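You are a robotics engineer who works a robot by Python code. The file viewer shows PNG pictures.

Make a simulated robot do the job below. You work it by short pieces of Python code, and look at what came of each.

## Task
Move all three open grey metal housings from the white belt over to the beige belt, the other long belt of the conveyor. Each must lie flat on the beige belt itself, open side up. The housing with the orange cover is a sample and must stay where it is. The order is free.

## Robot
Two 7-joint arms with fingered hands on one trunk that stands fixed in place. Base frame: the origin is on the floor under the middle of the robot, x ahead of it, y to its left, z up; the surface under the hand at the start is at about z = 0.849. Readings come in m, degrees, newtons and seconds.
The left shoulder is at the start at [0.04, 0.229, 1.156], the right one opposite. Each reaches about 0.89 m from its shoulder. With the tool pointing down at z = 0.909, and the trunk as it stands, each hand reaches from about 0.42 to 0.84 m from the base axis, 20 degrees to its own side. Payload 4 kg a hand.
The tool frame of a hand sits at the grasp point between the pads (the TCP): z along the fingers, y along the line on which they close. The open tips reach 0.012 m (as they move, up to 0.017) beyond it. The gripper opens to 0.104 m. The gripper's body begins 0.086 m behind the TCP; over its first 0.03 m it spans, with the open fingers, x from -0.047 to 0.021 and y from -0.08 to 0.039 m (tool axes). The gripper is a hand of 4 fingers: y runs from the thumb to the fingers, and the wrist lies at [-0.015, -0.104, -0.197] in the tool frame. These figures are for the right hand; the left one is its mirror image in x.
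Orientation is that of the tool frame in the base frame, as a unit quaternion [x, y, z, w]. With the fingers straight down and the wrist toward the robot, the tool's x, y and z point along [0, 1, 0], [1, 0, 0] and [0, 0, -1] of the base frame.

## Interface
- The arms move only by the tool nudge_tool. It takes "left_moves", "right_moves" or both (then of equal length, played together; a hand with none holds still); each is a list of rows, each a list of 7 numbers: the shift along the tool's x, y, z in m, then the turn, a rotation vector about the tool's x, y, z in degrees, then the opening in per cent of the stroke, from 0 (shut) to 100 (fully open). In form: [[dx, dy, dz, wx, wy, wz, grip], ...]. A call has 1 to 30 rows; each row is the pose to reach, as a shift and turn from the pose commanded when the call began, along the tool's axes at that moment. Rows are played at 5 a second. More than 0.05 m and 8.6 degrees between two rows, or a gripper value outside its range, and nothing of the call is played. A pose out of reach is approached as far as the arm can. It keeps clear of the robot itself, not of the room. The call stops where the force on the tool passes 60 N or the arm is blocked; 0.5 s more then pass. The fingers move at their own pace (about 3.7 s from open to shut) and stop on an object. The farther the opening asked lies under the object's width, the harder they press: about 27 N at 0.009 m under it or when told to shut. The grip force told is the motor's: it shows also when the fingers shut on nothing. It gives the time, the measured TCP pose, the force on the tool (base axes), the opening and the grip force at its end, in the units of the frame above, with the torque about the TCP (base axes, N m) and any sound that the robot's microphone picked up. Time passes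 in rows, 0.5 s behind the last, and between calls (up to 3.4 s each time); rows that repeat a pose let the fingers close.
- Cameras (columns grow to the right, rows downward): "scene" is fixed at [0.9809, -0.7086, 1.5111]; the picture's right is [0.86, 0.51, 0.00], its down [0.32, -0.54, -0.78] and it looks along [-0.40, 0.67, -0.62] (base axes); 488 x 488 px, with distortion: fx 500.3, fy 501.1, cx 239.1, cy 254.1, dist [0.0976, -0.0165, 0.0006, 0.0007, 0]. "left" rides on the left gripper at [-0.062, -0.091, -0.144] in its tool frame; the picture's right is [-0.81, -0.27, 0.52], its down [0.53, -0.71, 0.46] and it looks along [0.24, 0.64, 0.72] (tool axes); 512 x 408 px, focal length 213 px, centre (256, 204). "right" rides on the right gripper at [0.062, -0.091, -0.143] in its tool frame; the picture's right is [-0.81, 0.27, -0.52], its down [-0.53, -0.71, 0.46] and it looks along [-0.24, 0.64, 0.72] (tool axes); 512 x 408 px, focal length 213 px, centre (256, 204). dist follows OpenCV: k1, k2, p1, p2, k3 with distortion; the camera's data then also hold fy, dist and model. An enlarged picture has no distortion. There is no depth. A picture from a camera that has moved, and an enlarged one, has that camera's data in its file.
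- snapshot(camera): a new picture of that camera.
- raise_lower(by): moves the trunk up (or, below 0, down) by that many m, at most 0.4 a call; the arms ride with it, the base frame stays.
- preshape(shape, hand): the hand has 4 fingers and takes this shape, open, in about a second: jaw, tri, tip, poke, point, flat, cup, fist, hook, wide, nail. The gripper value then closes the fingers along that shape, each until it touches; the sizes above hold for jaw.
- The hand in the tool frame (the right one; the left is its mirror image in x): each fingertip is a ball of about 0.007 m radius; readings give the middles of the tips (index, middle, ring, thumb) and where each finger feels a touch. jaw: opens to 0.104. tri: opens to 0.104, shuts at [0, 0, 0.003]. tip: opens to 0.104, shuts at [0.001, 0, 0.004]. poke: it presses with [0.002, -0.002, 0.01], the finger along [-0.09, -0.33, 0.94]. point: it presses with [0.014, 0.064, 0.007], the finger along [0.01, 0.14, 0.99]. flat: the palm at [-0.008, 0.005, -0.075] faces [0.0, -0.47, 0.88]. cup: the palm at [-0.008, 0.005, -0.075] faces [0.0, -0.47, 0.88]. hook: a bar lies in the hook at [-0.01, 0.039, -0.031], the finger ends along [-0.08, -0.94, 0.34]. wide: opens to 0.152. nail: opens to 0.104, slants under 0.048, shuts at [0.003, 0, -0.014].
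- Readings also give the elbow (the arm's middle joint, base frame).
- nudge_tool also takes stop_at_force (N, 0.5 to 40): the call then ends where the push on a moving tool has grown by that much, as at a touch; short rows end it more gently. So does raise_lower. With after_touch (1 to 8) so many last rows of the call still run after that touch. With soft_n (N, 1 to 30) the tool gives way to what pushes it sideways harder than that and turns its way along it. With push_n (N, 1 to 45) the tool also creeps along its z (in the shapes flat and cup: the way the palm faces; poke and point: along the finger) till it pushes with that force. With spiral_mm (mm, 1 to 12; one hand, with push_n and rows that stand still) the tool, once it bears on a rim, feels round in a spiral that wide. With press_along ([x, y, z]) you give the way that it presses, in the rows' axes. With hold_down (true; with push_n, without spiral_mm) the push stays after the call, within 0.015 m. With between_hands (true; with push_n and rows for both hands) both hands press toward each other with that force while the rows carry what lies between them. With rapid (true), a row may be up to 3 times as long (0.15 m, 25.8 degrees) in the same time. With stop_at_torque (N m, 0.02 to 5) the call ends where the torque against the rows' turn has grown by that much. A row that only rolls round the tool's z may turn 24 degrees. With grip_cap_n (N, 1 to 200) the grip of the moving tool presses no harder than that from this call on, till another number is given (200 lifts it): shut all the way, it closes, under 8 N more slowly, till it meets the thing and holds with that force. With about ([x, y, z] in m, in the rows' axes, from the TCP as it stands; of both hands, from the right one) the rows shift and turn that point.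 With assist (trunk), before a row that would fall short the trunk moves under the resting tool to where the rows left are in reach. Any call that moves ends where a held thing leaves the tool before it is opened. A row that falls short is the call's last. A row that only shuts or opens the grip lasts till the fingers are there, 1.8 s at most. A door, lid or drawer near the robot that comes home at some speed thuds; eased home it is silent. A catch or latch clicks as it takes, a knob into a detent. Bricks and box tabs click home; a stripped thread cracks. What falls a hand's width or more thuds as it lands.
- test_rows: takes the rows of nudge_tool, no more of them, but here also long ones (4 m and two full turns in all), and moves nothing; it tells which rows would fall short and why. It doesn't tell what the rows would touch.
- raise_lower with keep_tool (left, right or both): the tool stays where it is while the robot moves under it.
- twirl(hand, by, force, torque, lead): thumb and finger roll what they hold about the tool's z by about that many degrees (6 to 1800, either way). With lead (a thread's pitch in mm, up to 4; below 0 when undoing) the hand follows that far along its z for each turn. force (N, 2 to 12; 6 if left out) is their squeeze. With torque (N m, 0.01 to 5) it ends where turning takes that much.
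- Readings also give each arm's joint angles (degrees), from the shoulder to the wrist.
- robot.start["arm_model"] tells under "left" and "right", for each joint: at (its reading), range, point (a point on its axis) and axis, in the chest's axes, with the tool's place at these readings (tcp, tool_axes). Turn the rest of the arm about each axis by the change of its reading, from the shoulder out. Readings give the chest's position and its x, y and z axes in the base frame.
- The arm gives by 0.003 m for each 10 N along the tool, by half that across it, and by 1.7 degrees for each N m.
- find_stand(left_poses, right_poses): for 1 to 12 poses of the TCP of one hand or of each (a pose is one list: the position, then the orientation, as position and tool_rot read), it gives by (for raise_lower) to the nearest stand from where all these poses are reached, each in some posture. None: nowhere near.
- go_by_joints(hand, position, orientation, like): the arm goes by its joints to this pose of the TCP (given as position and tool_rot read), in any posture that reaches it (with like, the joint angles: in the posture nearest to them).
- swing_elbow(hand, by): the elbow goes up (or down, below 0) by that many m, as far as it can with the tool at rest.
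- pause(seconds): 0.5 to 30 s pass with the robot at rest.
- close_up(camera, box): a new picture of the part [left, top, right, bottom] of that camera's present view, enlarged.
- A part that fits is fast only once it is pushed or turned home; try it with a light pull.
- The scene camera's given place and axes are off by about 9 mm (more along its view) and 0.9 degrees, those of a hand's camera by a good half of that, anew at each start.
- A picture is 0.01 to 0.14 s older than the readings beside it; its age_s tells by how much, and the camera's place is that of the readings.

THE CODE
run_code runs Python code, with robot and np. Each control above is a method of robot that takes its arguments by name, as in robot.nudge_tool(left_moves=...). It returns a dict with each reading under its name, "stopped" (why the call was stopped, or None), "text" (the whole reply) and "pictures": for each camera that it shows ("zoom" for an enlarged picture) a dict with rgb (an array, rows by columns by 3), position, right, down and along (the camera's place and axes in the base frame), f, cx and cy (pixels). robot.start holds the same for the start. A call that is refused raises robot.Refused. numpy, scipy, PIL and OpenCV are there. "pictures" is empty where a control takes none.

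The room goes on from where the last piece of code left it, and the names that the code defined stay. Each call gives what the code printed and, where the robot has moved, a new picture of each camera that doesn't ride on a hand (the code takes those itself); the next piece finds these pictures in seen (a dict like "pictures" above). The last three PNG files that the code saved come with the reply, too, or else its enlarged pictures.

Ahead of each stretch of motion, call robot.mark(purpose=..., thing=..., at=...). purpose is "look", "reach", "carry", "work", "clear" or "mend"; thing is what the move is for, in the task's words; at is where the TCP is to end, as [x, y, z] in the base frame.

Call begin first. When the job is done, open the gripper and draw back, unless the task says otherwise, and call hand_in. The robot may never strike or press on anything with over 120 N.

Request:
begin()

```text
The code runs in /workdir/runs/start0.
clock: 0.0
left_position: [0.5529, 0.1846, 1.0846]
left_tool_rot: [0.707, 0.707, 0.0, 0.0]
left_wrist_force: [0.2, -0.7, -0.4]
left_torque: [0.03, 0.0, 0.0]
left_width: 0.1035
left_finger_force: 0.1
left_shape: jaw
left_fingertips: [[-0.0067, 0.0572, 0.0029], [0.0109, 0.0592, 0.0036], [0.0276, 0.0599, 0.0], [0.0007, -0.0595, 0.0015]]
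left_joint angles: [90.0, 46.7, -66.5, 113.3, 64.9, -94.7, 60.2]
left_elbow: [0.2957, 0.4633, 1.1671]
right_position: [0.5509, -0.2652, 1.036]
right_tool_rot: [0.707, 0.707, -0.001, 0.0]
right_wrist_force: [0.5, 0.4, -0.4]
right_torque: [-0.01, 0.02, 0.0]
right_width: 0.1037
right_finger_force: 0.0
right_shape: jaw
right_fingertips: [[0.0062, 0.0573, 0.0031], [-0.0109, 0.059, 0.0038], [-0.028, 0.0588, 0.0001], [0.0, -0.0589, 0.0015]]
right_joint angles: [62.5, 50.7, -39.0, 115.9, 54.9, -98.5, 44.7]
right_elbow: [0.2569, -0.4827, 1.0683]
trunk travel left (down, up): [-0.362, 0.145]
chest position: [0.0152, -0.0007, 1.1545]
chest axes: [[0.9999, -0.0004, -0.0136], [0.0004, 1.0, 0.0], [0.0136, 0.0, 0.9999]]
at 0 s; pictures: scene
```

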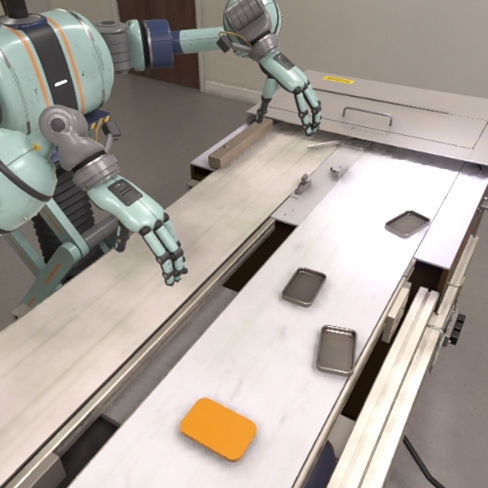

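```python
import json, cv2
from PIL import Image
print(robot.start.keys())
for k,v in robot.start['pictures'].items():
    print(k,{a:(b if a!='rgb' else b.shape) for a,b in v.items()})
print(robot.start['arm_model'])
sc=robot.snapshot(camera='scene')
L=robot.snapshot(camera='left'); R=robot.snapshot(camera='right')
print(L['text'])
for n,s in (('left',L),('right',R)):
    p=s['pictures'][n]; print({a:(b if a!='rgb' else b.shape) for a,b in p.items()})
    Image.fromarray(p['rgb']).resize((1024,816),Image.LANCZOS).save(n+'.png')
Image.fromarray(sc['pictures']['scene']['rgb']).resize((976,976),Image.LANCZOS).save('scene.png')
```

```text
dict_keys(['stopped', 'text', 'clock', 'left_position', 'left_tool_rot', 'left_wrist_force', 'left_torque', 'left_width', 'left_finger_force', 'left_shape', 'left_fingertips', 'left_joint angles', 'left_elbow', 'right_position', 'right_tool_rot', 'right_wrist_force', 'right_torque', 'right_width', 'right_finger_force', 'right_shape', 'right_fingertips', 'right_joint angles', 'right_elbow', 'trunk travel left (down, up)', 'chest position', 'chest axes', 'pictures', 'arm_model'])
scene {'position': array([ 0.9809, -0.7086,  1.5111]), 'right': array([0.8626, 0.506 , 0.    ]), 'down': array([ 0.3158, -0.5383, -0.7813]), 'along': array([-0.3953,  0.674 , -0.6241]), 'f': 500.3, 'cx': 239.1, 'cy': 254.1, 'fy': 501.1, 'dist': array([ 0.0976, -0.0165,  0.0006,  0.0007,  0.    ]), 'model': 'radial', 'age_s': 0.113, 'rgb': (488, 488, 3)}
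right {'position': array([ 0.4598, -0.2033,  1.1795]), 'right': array([ 0.2774, -0.8086,  0.5188]), 'down': array([-0.7135, -0.535 , -0.4525]), 'along': array([ 0.6434, -0.2446, -0.7253]), 'f': 212.8, 'cx': 256.0, 'cy': 204.0, 'age_s': 0.016, 'rgb': (408, 512, 3)}
left {'position': array([0.4626, 0.1231, 1.2276]), 'right': array([-0.274 , -0.8107, -0.5175]), 'down': array([-0.715 ,  0.5315, -0.4541]), 'along': array([ 0.6431,  0.2456, -0.7253]), 'f': 212.8, 'cx': 256.0, 'cy': 204.0, 'age_s': 0.031, 'rgb': (408, 512, 3)}
{'left': {'at': [89.99, 46.74, -66.51, 113.31, 64.86, -94.67, 60.25], 'range': [[-66.0, 170.0], [-23.0, 147.0], [-147.0, 147.0], [2.0, 144.0], [-164.0, 164.0], [-115.0, 115.0], [-172.0, 172.0]], 'point': [[0.0242, 0.1579, 0.0007], [0.0242, 0.2289, 0.0007], [0.0951, 0.3042, 0.0016], [0.2805, 0.4607, 0.0163], [0.3416, 0.3861, 0.0588], [0.414, 0.2004, 0.1384], [0.4483, 0.2005, 0.0953]], 'axis': [[0.0, -1.0, 0.0], [-0.0134, 0.0, 0.9999], [-0.6853, -0.7282, -0.0092], [0.3026, -0.2732, -0.9131], [-0.3372, 0.8654, -0.3707], [-0.6785, -0.4963, -0.5416], [-0.623, -0.0018, 0.7822]], 'slides': [False, False, False, False, False, False, False], 'tcp': [0.5237, 0.1858, -0.056], 'tool_axes': [[-0.0012, 1.0, 0.0014], [0.9996, 0.0012, 0.0268], [0.0268, 0.0014, -0.9996]]}, 'right': {'at': [62.47, 50.71, -38.97, 115.94, 54.88, -98.52, 44.66], 'range': [[-66.0, 170.0], [-23.0, 147.0], [-147.0, 147.0], [2.0, 144.0], [-164.0, 164.0], [-115.0, 115.0], [-172.0, 172.0]], 'point': [[0.0242, -0.1579, 0.0007], [0.0242, -0.2289, 0.0007], [0.0827, -0.3089, -0.0288], [0.2429, -0.4834, -0.083], [0.3151, -0.429, -0.0288], [0.4134, -0.2795, 0.0896], [0.4476, -0.2796, 0.0466]], 'axis': [[0.0, -1.0, 0.0], [-0.45, 0.0, -0.893], [0.5655, -0.774, -0.285], [-0.2543, -0.4923, 0.8325], [0.4582,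 0.6967, 0.552], [0.5504, -0.71, 0.4392], [0.6223, -0.0018, -0.7828]], 'slides': [False, False, False, False, False, False, False], 'tcp': [0.5229, -0.265, -0.1049], 'tool_axes': [[-0.0002, 1.0, -0.0025], [0.9997, 0.0003, 0.0259], [0.0259, -0.0025, -0.9997]]}}
taken
{'position': array([0.4626, 0.1231, 1.2276]), 'right': array([-0.274 , -0.8107, -0.5175]), 'down': array([-0.715 ,  0.5315, -0.4541]), 'along': array([ 0.6431,  0.2456, -0.7253]), 'f': 212.8, 'cx': 256.0, 'cy': 204.0, 'age_s': 0.031, 'rgb': (408, 512, 3)}
{'position': array([ 0.4598, -0.2033,  1.1795]), 'right': array([ 0.2774, -0.8086,  0.5188]), 'down': array([-0.7135, -0.535 , -0.4525]), 'along': array([ 0.6434, -0.2446, -0.7253]), 'f': 212.8, 'cx': 256.0, 'cy': 204.0, 'age_s': 0.016, 'rgb': (408, 512, 3)}
at 0 s; pictures: left.png, right.png, scene.png
```

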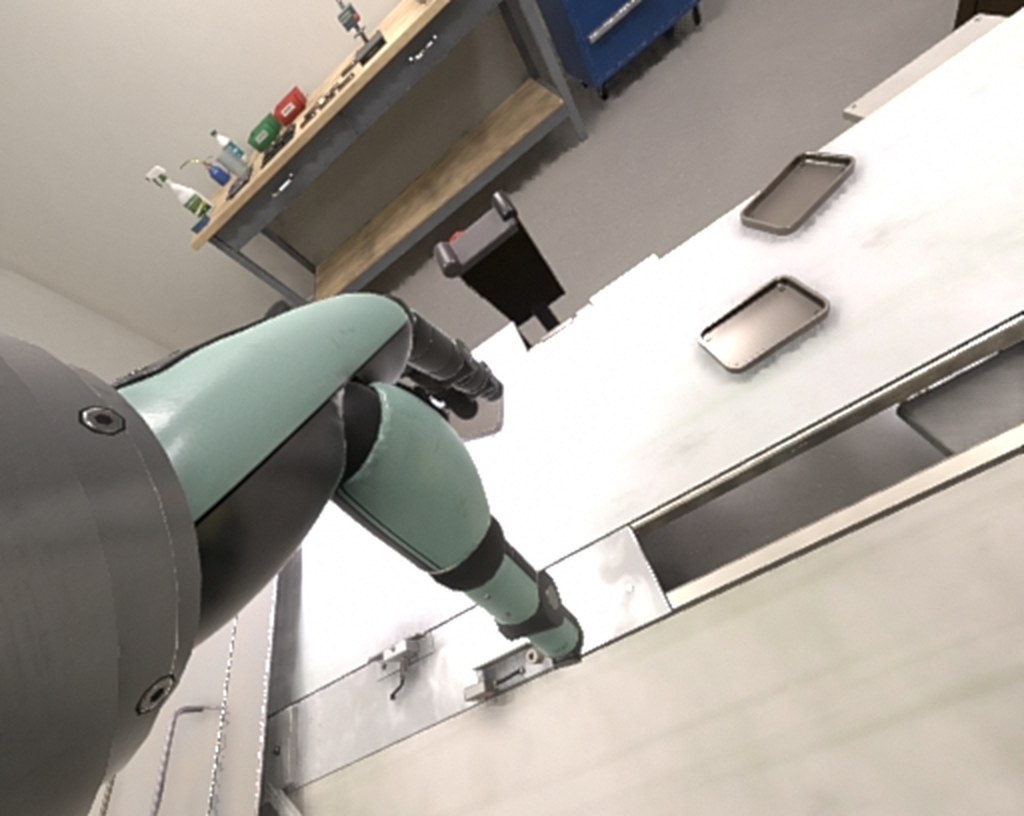

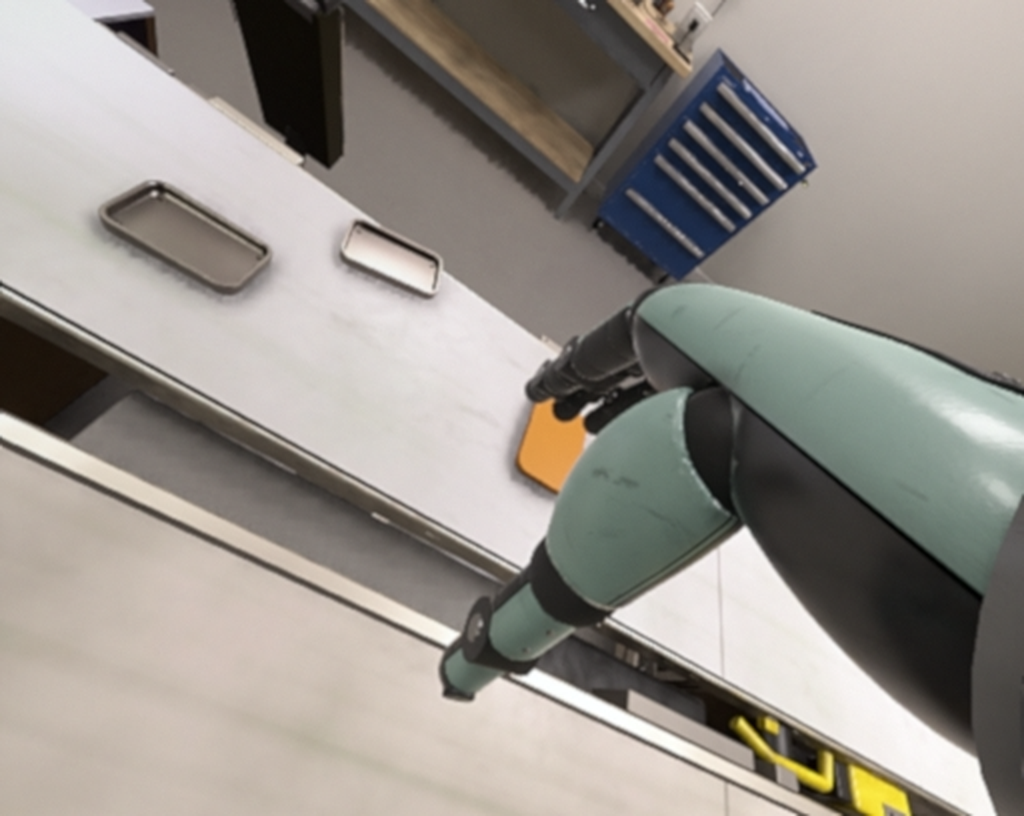

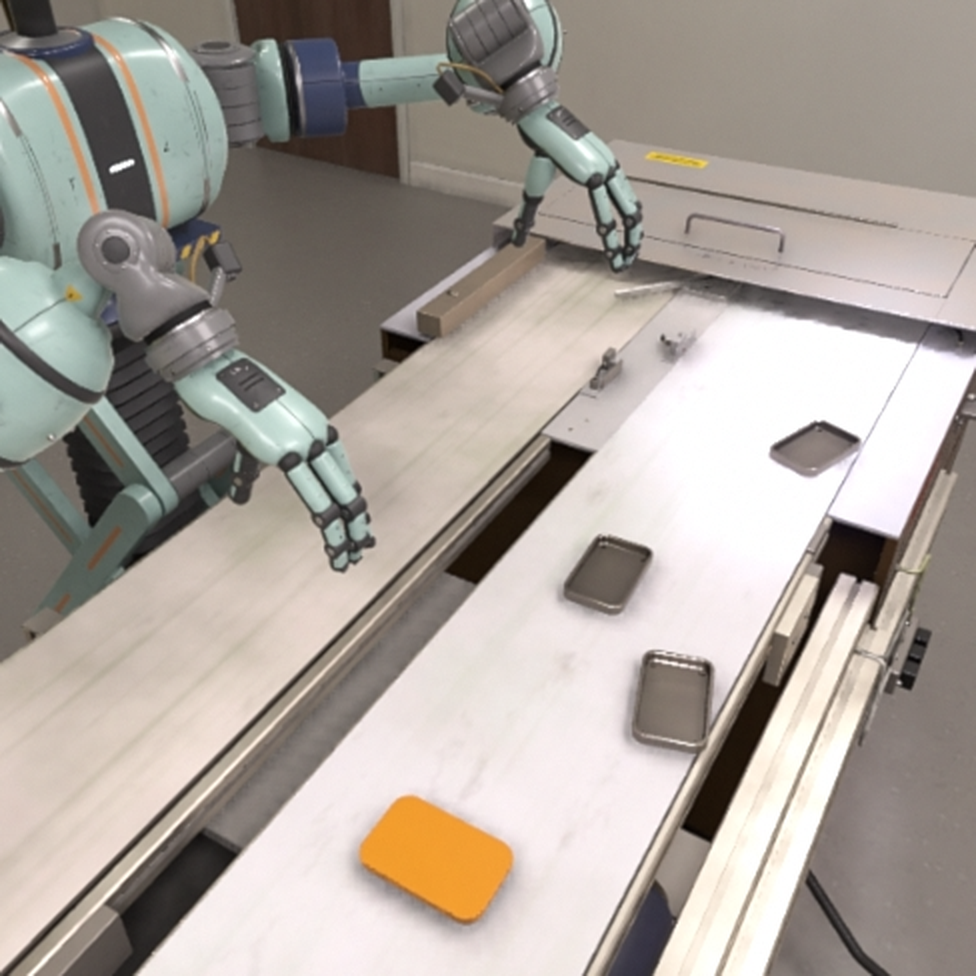

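```python
Z={}
boxes={'A':[378,194,438,254],'B':[274,257,334,317],'C':[302,315,372,385]}
for n,b in boxes.items():
    r=robot.close_up(camera='scene',box=b)
    p=r['pictures']['zoom']; Z['s'+n]=p
    print({a:(b if a!='rgb' else b.shape) for a,b in p.items()})
    Image.fromarray(p['rgb']).resize((p['rgb'].shape[1]*2,p['rgb'].shape[0]*2),Image.LANCZOS).save('s'+n+'.png')
```

```text
{'position': array([ 0.9809, -0.7086,  1.5111]), 'right': array([0.8626, 0.506 , 0.    ]), 'down': array([ 0.3158, -0.5383, -0.7813]), 'along': array([-0.3953,  0.674 , -0.6241]), 'f': 4106.3, 'cx': -1125.2, 'cy': 488.5, 'age_s': 0.113, 'rgb': (488, 488, 3)}
{'position': array([ 0.9809, -0.7086,  1.5111]), 'right': array([0.8626, 0.506 , 0.    ]), 'down': array([ 0.3158, -0.5383, -0.7813]), 'along': array([-0.3953,  0.674 , -0.6241]), 'f': 4083.9, 'cx': -284.2, 'cy': -23.5, 'age_s': 0.113, 'rgb': (488, 488, 3)}
{'position': array([ 0.9809, -0.7086,  1.5111]), 'right': array([0.8626, 0.506 , 0.    ]), 'down': array([ 0.3158, -0.5383, -0.7813]), 'along': array([-0.3953,  0.674 , -0.6241]), 'f': 3514.9, 'cx': -437.9, 'cy': -423.0, 'age_s': 0.113, 'rgb': (488, 488, 3)}
at 0 s; pictures: sA.png, sB.png, sC.png
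```

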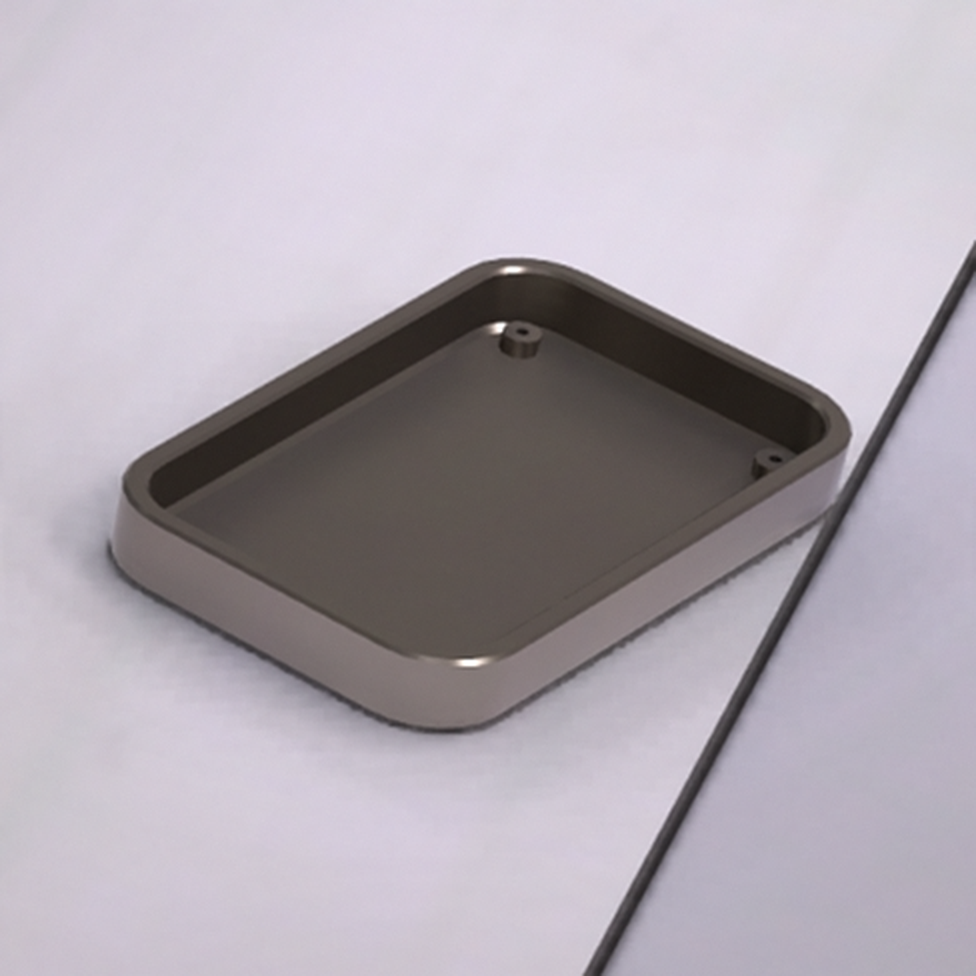

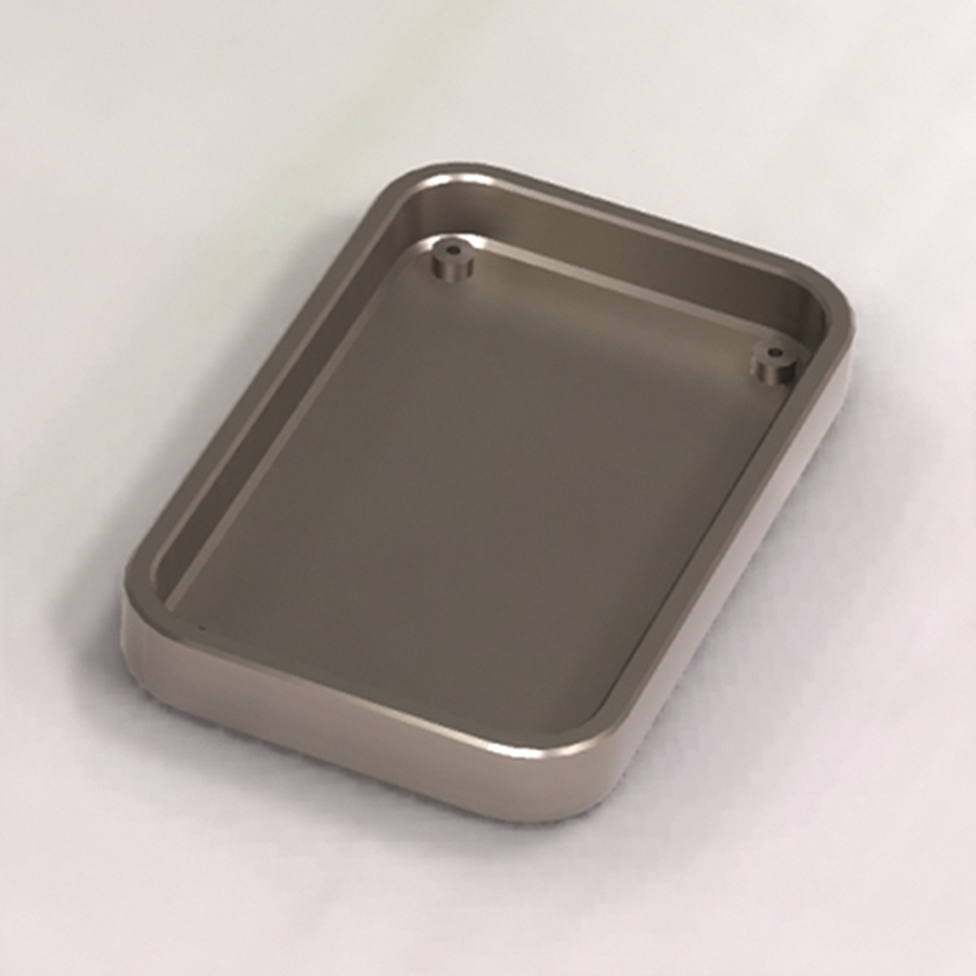

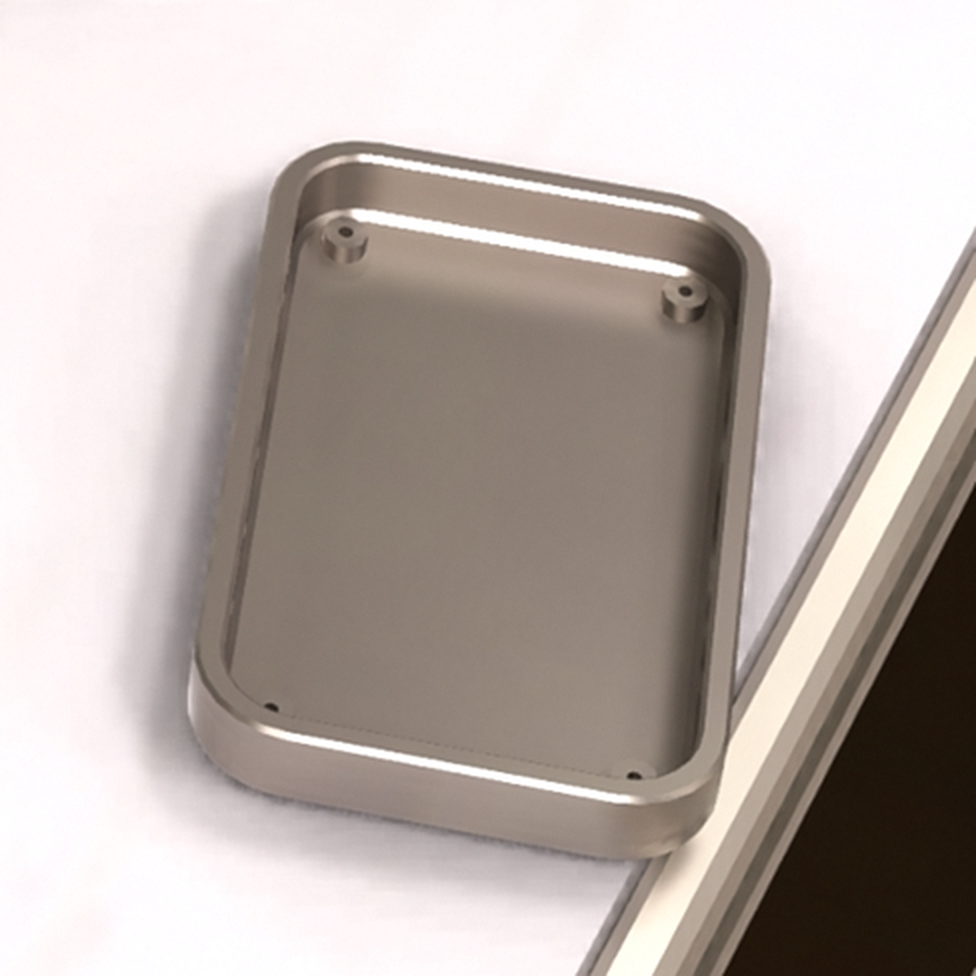

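```python
def zoom(cam,b,name,save=True):
    r=robot.close_up(camera=cam,box=b)
    p=r['pictures']['zoom']; Z[name]=p
    if save: Image.fromarray(p['rgb']).resize((p['rgb'].shape[1]*2,p['rgb'].shape[0]*2),Image.LANCZOS).save(name+'.png')
    return p
p=zoom('left',[335,65,445,195],'lBC'); print({a:(b if a!='rgb' else b.shape) for a,b in p.items()})
p=zoom('right',[40,75,145,160],'rB'); print({a:(b if a!='rgb' else b.shape) for a,b in p.items()})
p=zoom('right',[155,95,240,163],'rC'); print({a:(b if a!='rgb' else b.shape) for a,b in p.items()})
```

```text
{'position': array([0.4626, 0.1231, 1.2276]), 'right': array([-0.274 , -0.8107, -0.5175]), 'down': array([-0.715 ,  0.5315, -0.4541]), 'along': array([ 0.6431,  0.2456, -0.7253]), 'f': 667.8, 'cx': -164.6, 'cy': 436.2, 'age_s': 0.031, 'rgb': (408, 512, 3)}
{'position': array([ 0.4598, -0.2033,  1.1795]), 'right': array([ 0.2774, -0.8086,  0.5188]), 'down': array([-0.7135, -0.535 , -0.4525]), 'along': array([ 0.6434, -0.2446, -0.7253]), 'f': 1021.3, 'cx': 1040.8, 'cy': 619.2, 'age_s': 0.016, 'rgb': (408, 512, 3)}
{'position': array([ 0.4598, -0.2033,  1.1795]), 'right': array([ 0.2774, -0.8086,  0.5188]), 'down': array([-0.7135, -0.535 , -0.4525]), 'along': array([ 0.6434, -0.2446, -0.7253]), 'f': 1276.6, 'cx': 607.0, 'cy': 654.0, 'age_s': 0.016, 'rgb': (408, 512, 3)}
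at 0 s; pictures: lBC.png, rB.png, rC.png
```

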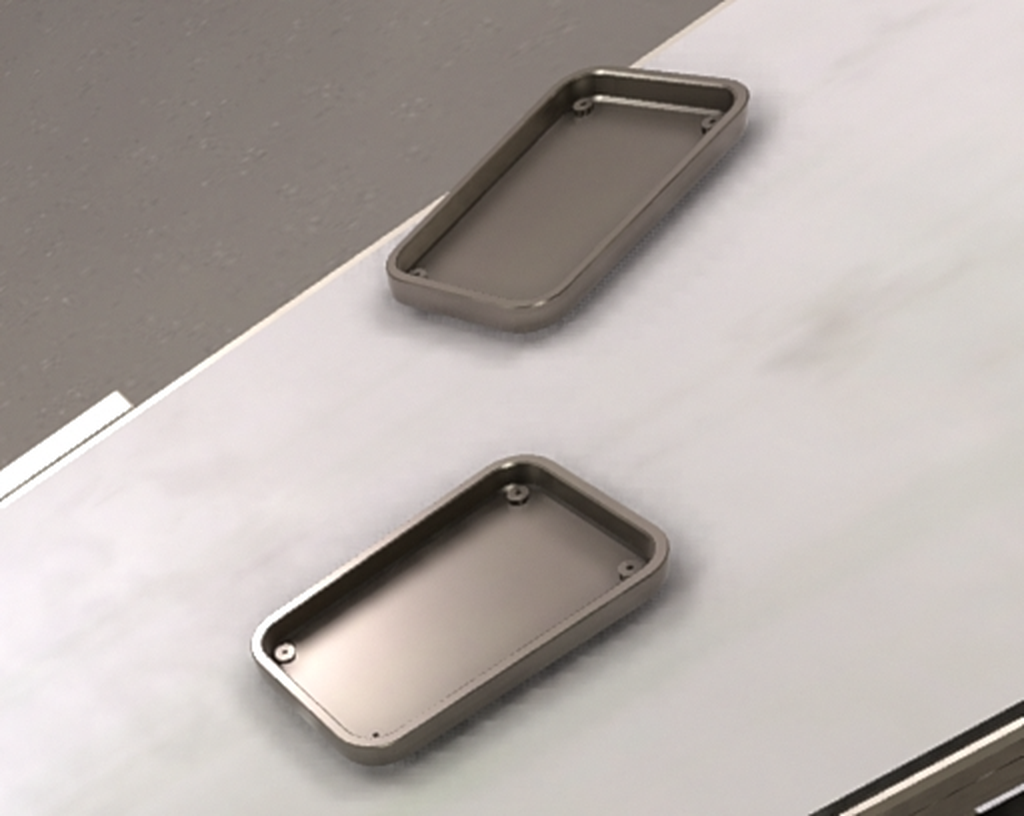

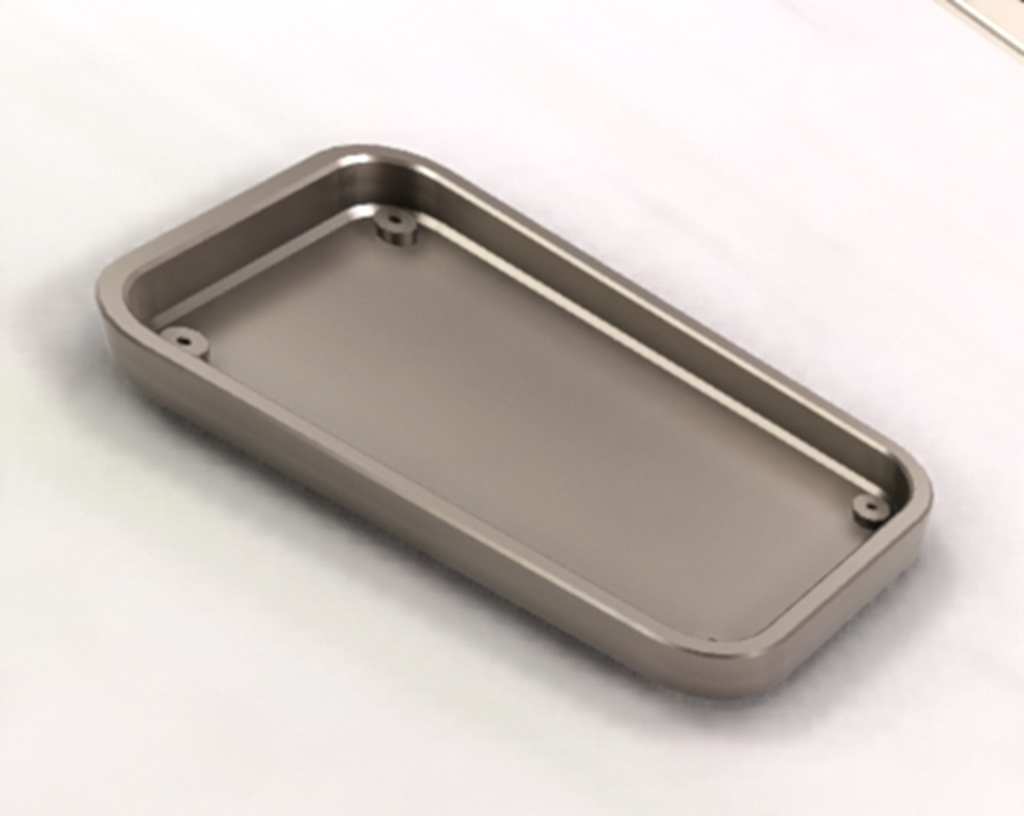

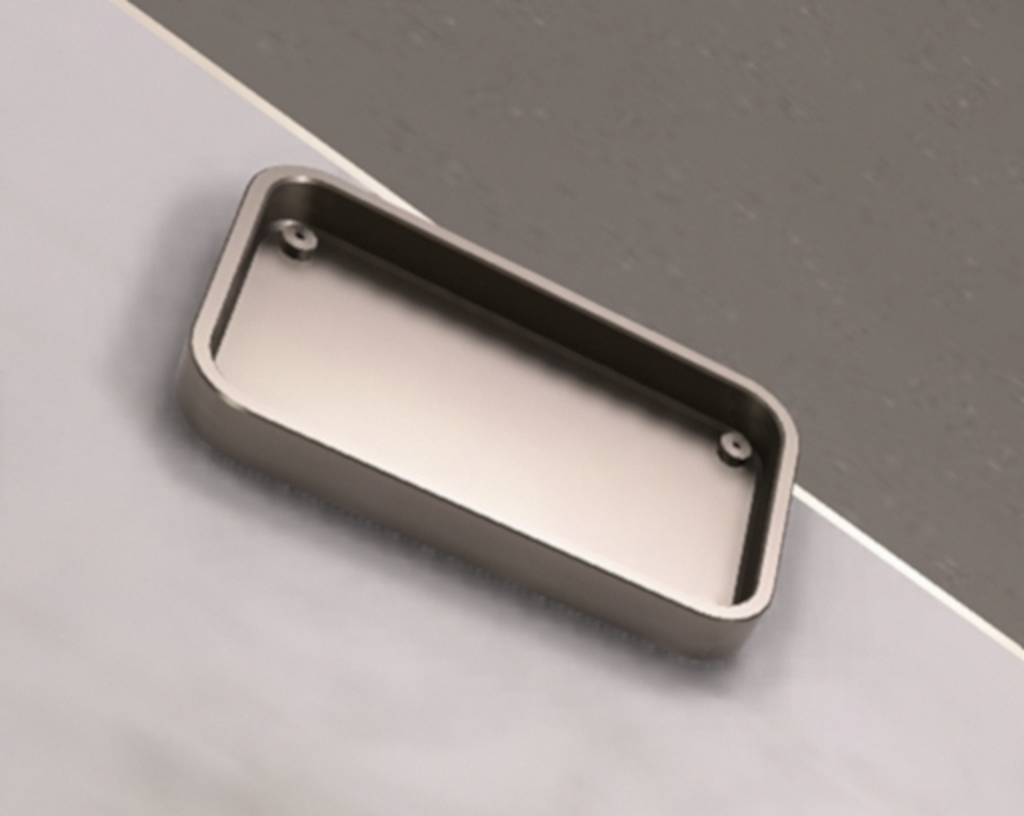

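```python
from scipy.spatial.transform import Rotation as Rot
from scipy.optimize import least_squares
def ray(p,u,v):
    if 'dist' in p and p['dist'] is not None:
        K=np.array([[p['f'],0,p['cx']],[0,p.get('fy',p['f']),p['cy']],[0,0,1]])
        x,y=cv2.undistortPoints(np.array([[[u,v]]],float),K,np.array(p['dist']))[0,0]
    else:
        x=(u-p['cx'])/p['f']; y=(v-p['cy'])/p['f']
    d=p['right']*x+p['down']*y+p['along']; return p['position'],d/np.linalg.norm(d)
def onz(p,u,v,z):
    o,d=ray(p,u,v); return o+d*(z-o[2])/d[2]
def tri(rs):
    A=np.zeros((3,3));b=np.zeros(3)
    for o,d in rs:
        M=np.eye(3)-np.outer(d,d);A+=M;b+=M@o
    x=np.linalg.solve(A,b)
    return x,[np.linalg.norm(np.cross(x-o,d)) for o,d in rs]
obs={('B','NL'):{'sB':(453,250),'lBC':(376,735),'rB':(184,342)},
('B','FL'):{'sB':(776,353),'lBC':(285,652),'rB':(395,219)},
('B','NR'):{'sB':(202,628),'lBC':(629,568),'rB':(712,639)},
('B','FR'):{'lBC':(517,493),'rB':(871,507)},
('C','FL'):{'sC':(685,291),'lBC':(419,274),'rC':(299,236)},
('C','FR'):{'sC':(634,776),'lBC':(584,105),'rC':(736,445)},
('C','NR'):{'sC':(271,708),'lBC':(713,121)},
('C','NL'):{'sC':(345,232)},
('A','NL'):{'sA':(522,332)},('A','FL'):{'sA':(776,459)}}
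np.set_printoptions(precision=4,suppress=True)
for k,o in obs.items():
    if len(o)>1:
        x,e=tri([ray(Z[n],u/2,v/2) for n,(u,v) in o.items()]); print(k,x,np.array(e))
        hs=[ray(Z[n],u/2,v/2) for n,(u,v) in o.items() if n[0]!='s']
        if len(hs)>1: print('    hands only',tri(hs)[0])
```

```text
('B', 'NL') [0.6931 0.0329 0.8439] [0.0064 0.0053 0.0092]
    hands only [0.6823 0.0318 0.8601]
('B', 'FL') [0.7369 0.0352 0.8444] [0.0063 0.0047 0.009 ]
    hands only [0.7251 0.0342 0.8602]
('B', 'NR') [ 0.698  -0.0483  0.8445] [0.0046 0.0047 0.0066]
    hands only [ 0.6893 -0.0473  0.857 ]
('B', 'FR') [ 0.7325 -0.0451  0.8564] [0.0002 0.0002]
    hands only [ 0.7325 -0.0451  0.8564]
('C', 'FL') [ 0.8446 -0.0846  0.8467] [0.0037 0.0027 0.0056]
    hands only [ 0.836  -0.0824  0.8557]
('C', 'FR') [ 0.8678 -0.1625  0.8475] [0.0023 0.0019 0.0038]
    hands only [ 0.8636 -0.1604  0.852 ]
('C', 'NR') [ 0.8264 -0.1766  0.8458] [0.0004 0.0004]
at 0 s; pictures: none, as the robot has not moved
```

```python
def proj(p,X):
    d=np.asarray(X)-p['position']; z=d@p['along']; x=d@p['right']/z; y=d@p['down']/z
    if p.get('dist') is not None:
        k1,k2,p1,p2,k3=p['dist']; r2=x*x+y*y; s=1+k1*r2+k2*r2**2
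        x,y=x*s+2*p1*x*y+p2*(r2+2*x*x), y*s+p1*(r2+2*y*y)+2*p2*x*y
    return np.stack([p['cx']+p['f']*x,p['cy']+p.get('fy',p['f'])*y],-1)
def tips(s,h):
    return np.array(s[h+'_position'])+Rot.from_quat(s[h+'_tool_rot']).apply(np.array(s[h+'_fingertips']))
def show(p,name,pts=None,k=2,r=None):
    im=np.array(Image.fromarray(p['rgb']).resize((p['rgb'].shape[1]*k,p['rgb'].shape[0]*k),Image.LANCZOS))
    if pts is not None:
        for X in pts:
            u=proj(p,X)*k
            rr=3 if r is None else int(r*p['f']*k/((X-p['position'])@p['along']))
            cv2.circle(im,(int(u[0]),int(u[1])),rr,(255,0,0),1)
    Image.fromarray(im).save(name+'.png')
S0=robot.start
p=zoom('scene',[105,205,200,300],'sR',False); show(p,'sR',tips(S0,'right'),r=0.007); print(proj(p,tips(S0,'right'))*2)
p=zoom('scene',[245,70,330,155],'sL',False); show(p,'sL',tips(S0,'left'),r=0.007); print(proj(p,tips(S0,'left'))*2)
p=zoom('scene',[255,130,375,250],'sM')
```

```text
[[728.4998 600.5739]
 [667.893  673.9524]
 [591.5737 721.5873]
 [ 86.8604 368.7539]]
[[667.8151 626.9015]
 [719.5877 596.6724]
 [763.632  544.5796]
 [105.6242 468.6452]]
at 0 s; pictures: sR.png, sL.png, sM.png
```

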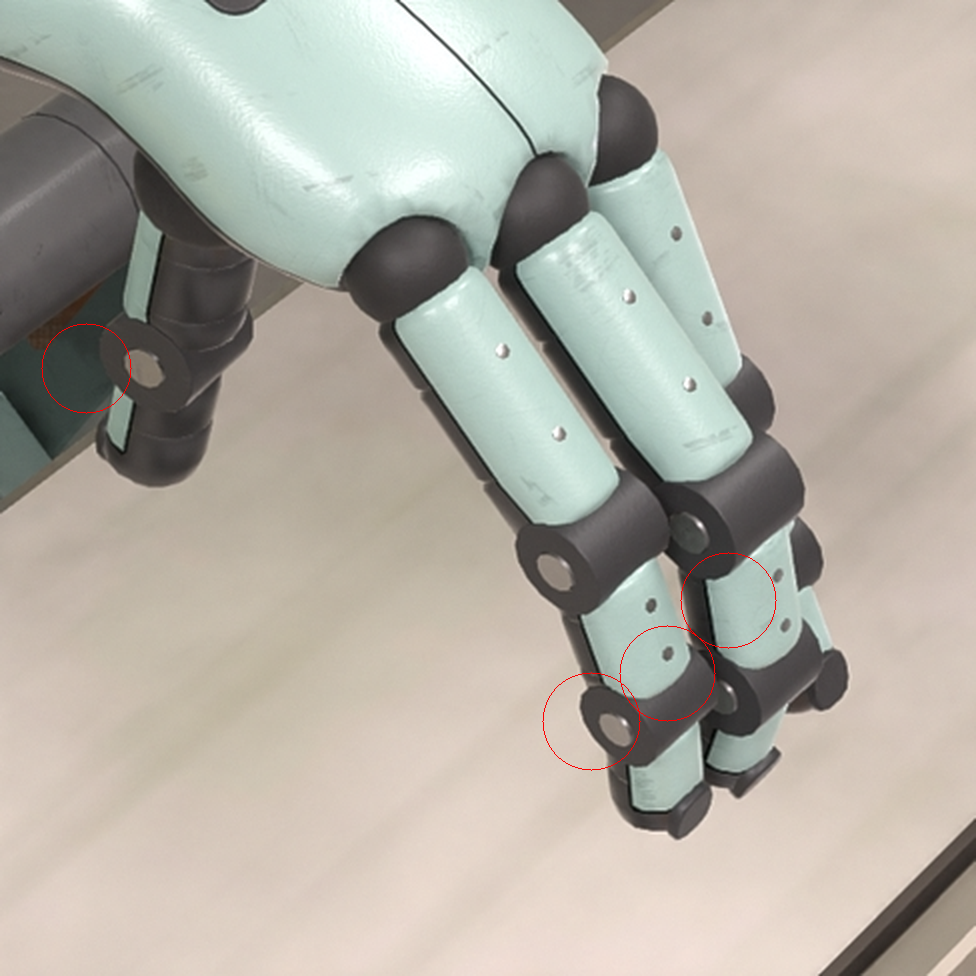

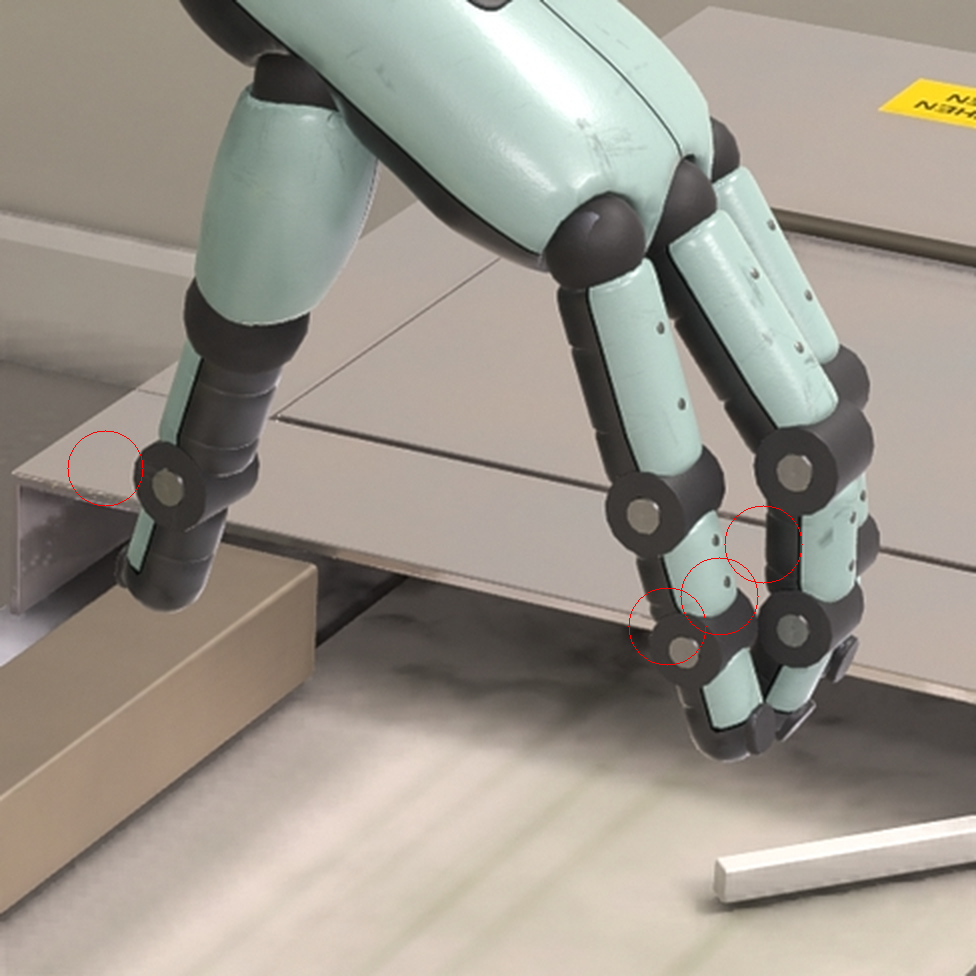

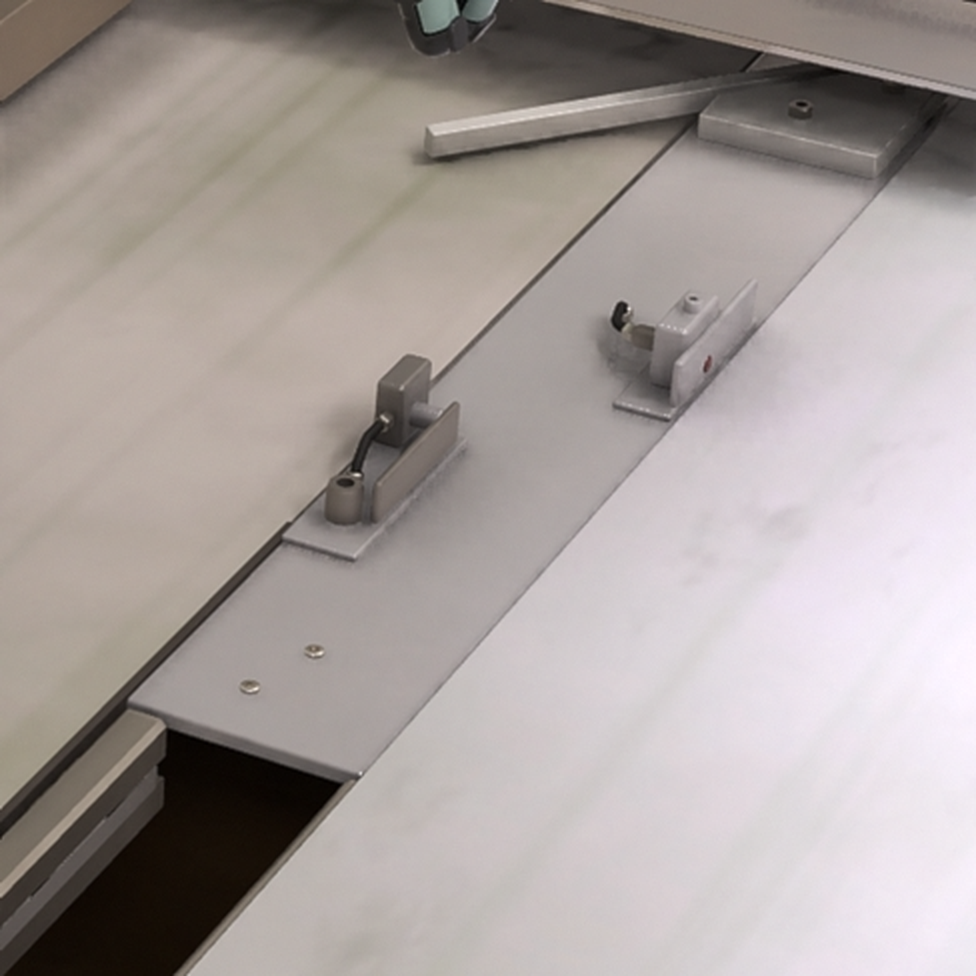

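```python
p=zoom('left',[190,160,350,345],'lT',False); show(p,'lT',tips(S0,'left'),r=0.007); print(proj(p,tips(S0,'left'))*2)
p=zoom('right',[190,160,350,360],'rT',False); show(p,'rT',tips(S0,'right'),r=0.007); print(proj(p,tips(S0,'right'))*2)
p=zoom('left',[170,240,350,370],'lM')
```

```text
[[409.2782 149.8135]
 [348.8325 186.157 ]
 [283.8614 214.6941]
 [556.9535 708.2111]]
[[495.5107 140.5155]
 [549.1759 173.8809]
 [609.8344 203.5525]
 [355.043  645.951 ]]
at 0 s; pictures: lT.png, rT.png, lM.png
```

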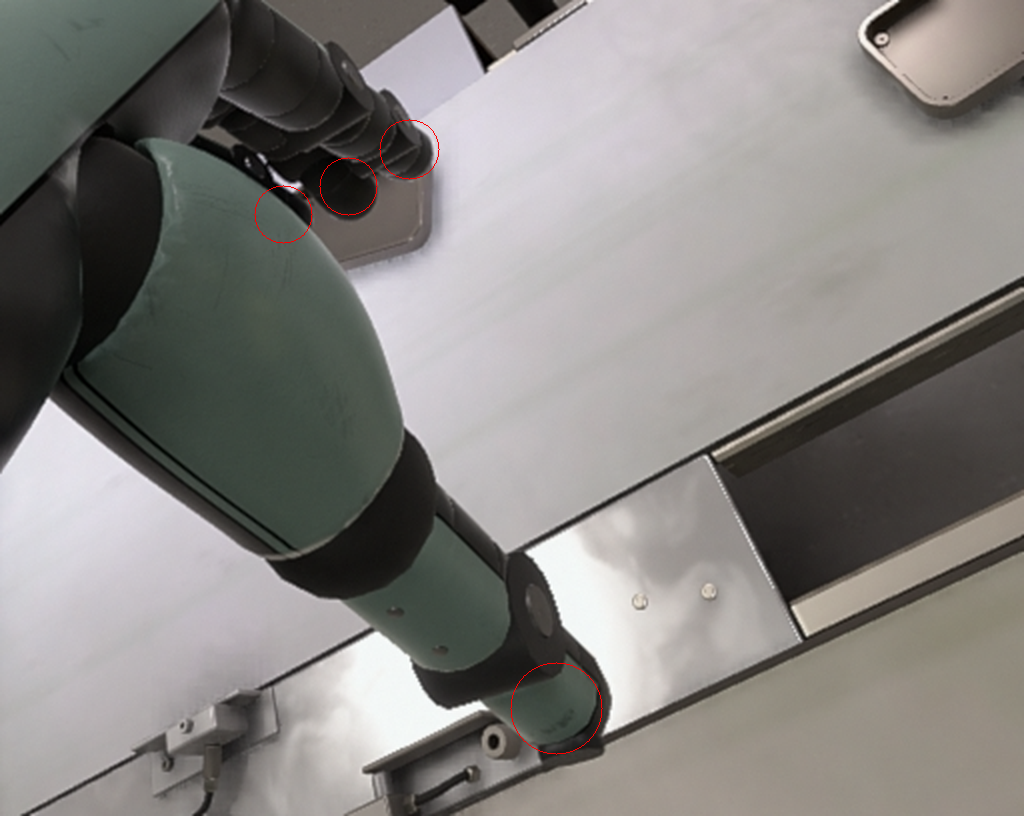

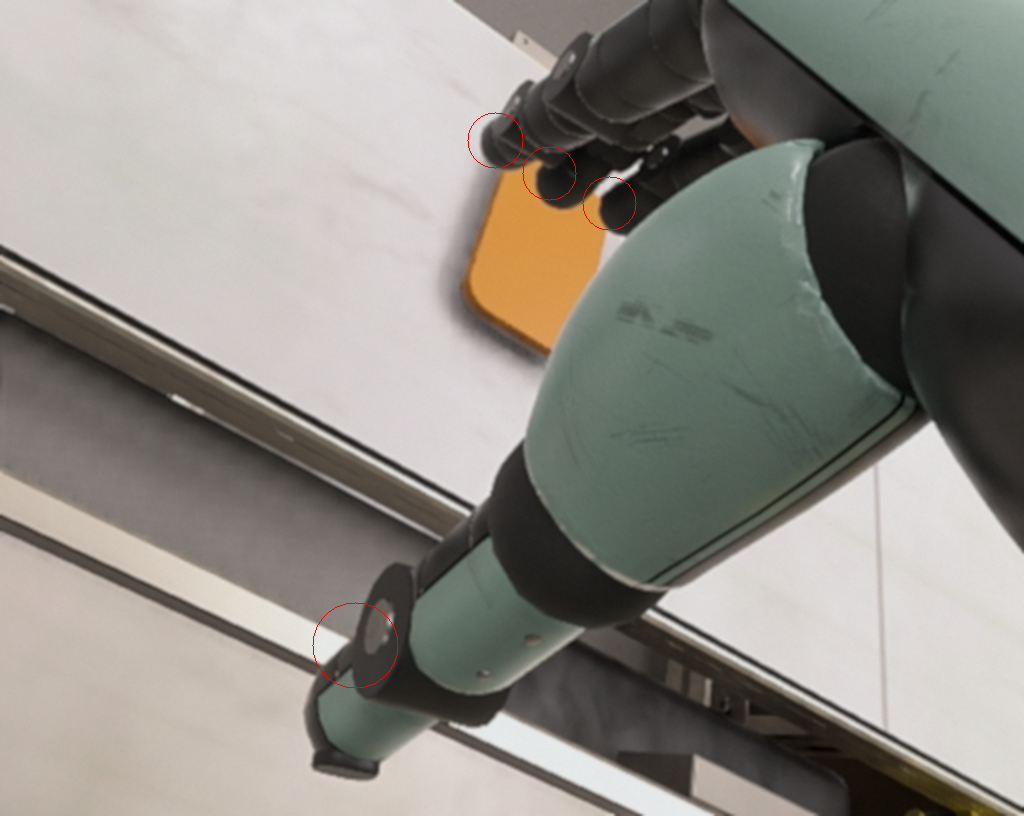

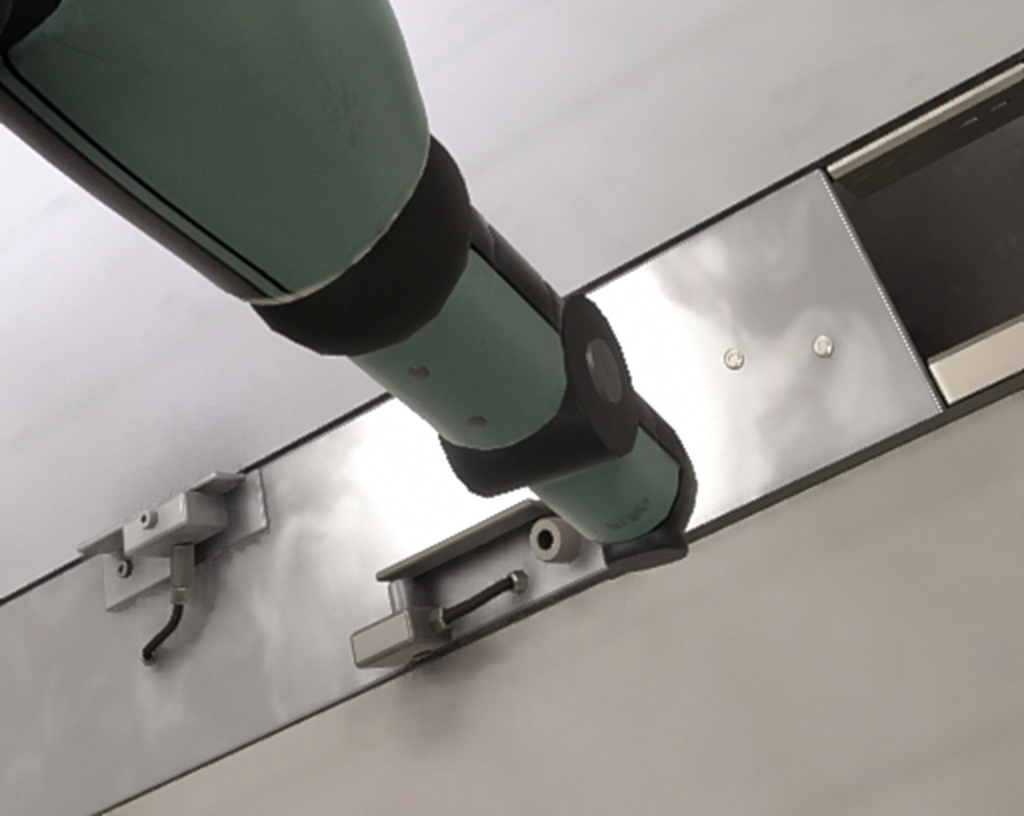

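```python
camof=lambda n:{'s':'scene','l':'left','r':'right'}[n[0]]
def corr(p,c):
    # c: 6-vector in the camera's own axes
    B=np.stack([p['right'],p['down'],p['along']],1)
    U,_,Vt=np.linalg.svd(B); B=U@Vt
    B2=B@Rot.from_rotvec(c[3:]).as_matrix()
    q=dict(p); q['position']=p['position']+B@c[:3]; q['right'],q['down'],q['along']=B2.T
    return q
tR=tips(S0,'right'); tL=tips(S0,'left')
known=[('sR',tR[3],(157,440),6),('sR',tR[2],(657,785),6),('sL',tL[3],(165,572),6),('sL',tL[0],(725,722),6),
('lT',tL[0],(405,150),5),('lT',tL[1],(349,188),4),('lT',tL[3],(560,708),8),
('rT',tR[0],(509,142),5),('rT',tR[1],(563,181),4),('rT',tR[2],(625,207),5),('rT',tR[3],(355,720),8)]
free={'s1':{'sM':(314,650),'lM':(734,358)},'s2':{'sM':(250,686),'lM':(823,346)},'b1':{'sM':(345,482),'lM':(545,540)},
'b2':{'sM':(692,298),'lM':(146,519)},'c1':{'sM':(128,704),'lM':(943,409)},'c2':{'sM':(360,774),'lM':(821,170)}}
sg={'NL':(-1,1),'FL':(1,1),'NR':(-1,-1),'FR':(1,-1)}
def hole(h,k,a,b,z):
    x,y,t=h; s=sg[k]; c,sn=np.cos(t),np.sin(t)
    return np.array([x+c*s[0]*a-sn*s[1]*b, y+sn*s[0]*a+c*s[1]*b, z])
def unpack(x):
    C={'scene':x[0:6],'left':x[6:12],'right':x[12:18]}
    H={'A':x[18:21],'B':x[21:24],'C':x[24:27]}
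    a,b,z=x[27:30]
    F={k:x[30+3*i:33+3*i] for i,k in enumerate(free)}
    return C,H,a,b,z,F
def res(x):
    C,H,a,b,z,F=unpack(x); r=[]
    P={n:corr(p,C[camof(n)]) for n,p in Z.items()}
    for n,X,uv,s in known: r+=list((proj(P[n],X)*2-uv)/s)
    for k,o in free.items():
        for n,uv in o.items(): r+=list((proj(P[n],F[k])*2-uv)/2.5)
    for (h,k),o in obs.items():
        for n,uv in o.items(): r+=list((proj(P[n],hole(H[h],k,a,b,z))*2-uv)/2)
    r+=list(C['scene'][:3]/[.008,.008,.012])+list(C['scene'][3:]/np.radians(.8))
    for c in('left','right'): r+=list(C[c][:3]/.005)+list(C[c][3:]/np.radians(.5))
    return np.array(r)
x0=np.r_[np.zeros(18),[.8,.3,-.4],[.71,0,.08],[.83,-.13,.35],.022,.04,.856,np.concatenate([tri([ray(Z[n],u/2,v/2) for n,(u,v) in o.items()])[0] for o in free.values()])]
sol=least_squares(res,x0,x_scale=0.01)
C,H,a,b,zb,F=unpack(sol.x); sd=np.sqrt(np.diag(np.linalg.inv(sol.jac.T@sol.jac)))
print(sol.cost,np.round(sol.fun,1))
for c in C: print(c,C[c][:3],np.degrees(C[c][3:]))
for h in H: print(h,H[h][:2],np.degrees(H[h][2]))
print(a,b,zb,sd[18:30]); print(F)
```

```text
13.318471620917736 [ 0.3 -0.4 -0.4  0.5  0.4 -1.1 -0.4  0.2  0.7  0.8 -0.   0.5 -0.5 -0.8
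 -0.5  0.6  0.1 -0.1  0.6  1.   0.2 -1.7  0.  -0.   0.   0.  -0.1  0.
 -0.1 -0.  -0.   0.  -0.  -0.  -0.4  0.4 -0.5 -0.2  0.6 -0.1  0.4  0.2
 -0.2  0.1 -0.2 -0.1  0.5 -0.3 -0.  -0.1  0.2 -0.4 -0.1 -0.4  0.  -0.
  0.2  0.5 -0.3  1.   0.1 -0.2 -0.3  0.9  0.1  0.  -0.5 -1.1 -0.3  0.2
 -0.5  0.2  0.3  0.3  0.2  0.1  0.1 -0.4 -0.1 -0.2  0.1 -0.4  0.2  0.2
  0.  -0.2 -0.  -0.1  0.   0.1 -0.  -0.2 -0.8  0.9 -0.7 -0.2 -0.1  0.1
 -0.5  0.8  0.3  0.3 -0.3 -0.4  2.7 -0.2 -0.3  0.1]
scene [-0.0003 -0.0014 -0.0097] [ 0.685  -0.5654 -0.1892]
left [-0.0003  0.0006 -0.0027] [0.3762 0.1524 0.1298]
right [-0.0014 -0.0021  0.0134] [-0.1174 -0.1614  0.0329]
A [0.8203 0.3065] -19.28426311859996
B [ 0.7102 -0.0112] 3.1945565274161796
C [ 0.8265 -0.1309] 16.846034681643644
0.02144680363115382 0.03977803510879398 0.8553898728948525 [0.0014 0.002  0.0144 0.0009 0.0008 0.0033 0.0013 0.0008 0.0035 0.0001
 0.0001 0.001 ]
{'s1': array([0.5652, 0.2368, 0.8502]), 's2': array([0.5572, 0.2102, 0.8498]), 'b1': array([0.5397, 0.3086, 0.8637]), 'b2': array([0.5964, 0.4473, 0.879 ]), 'c1': array([0.5294, 0.187 , 0.8474]), 'c2': array([0.6041, 0.1871, 0.8484])}
at 0 s; pictures: none, as the robot has not moved
```

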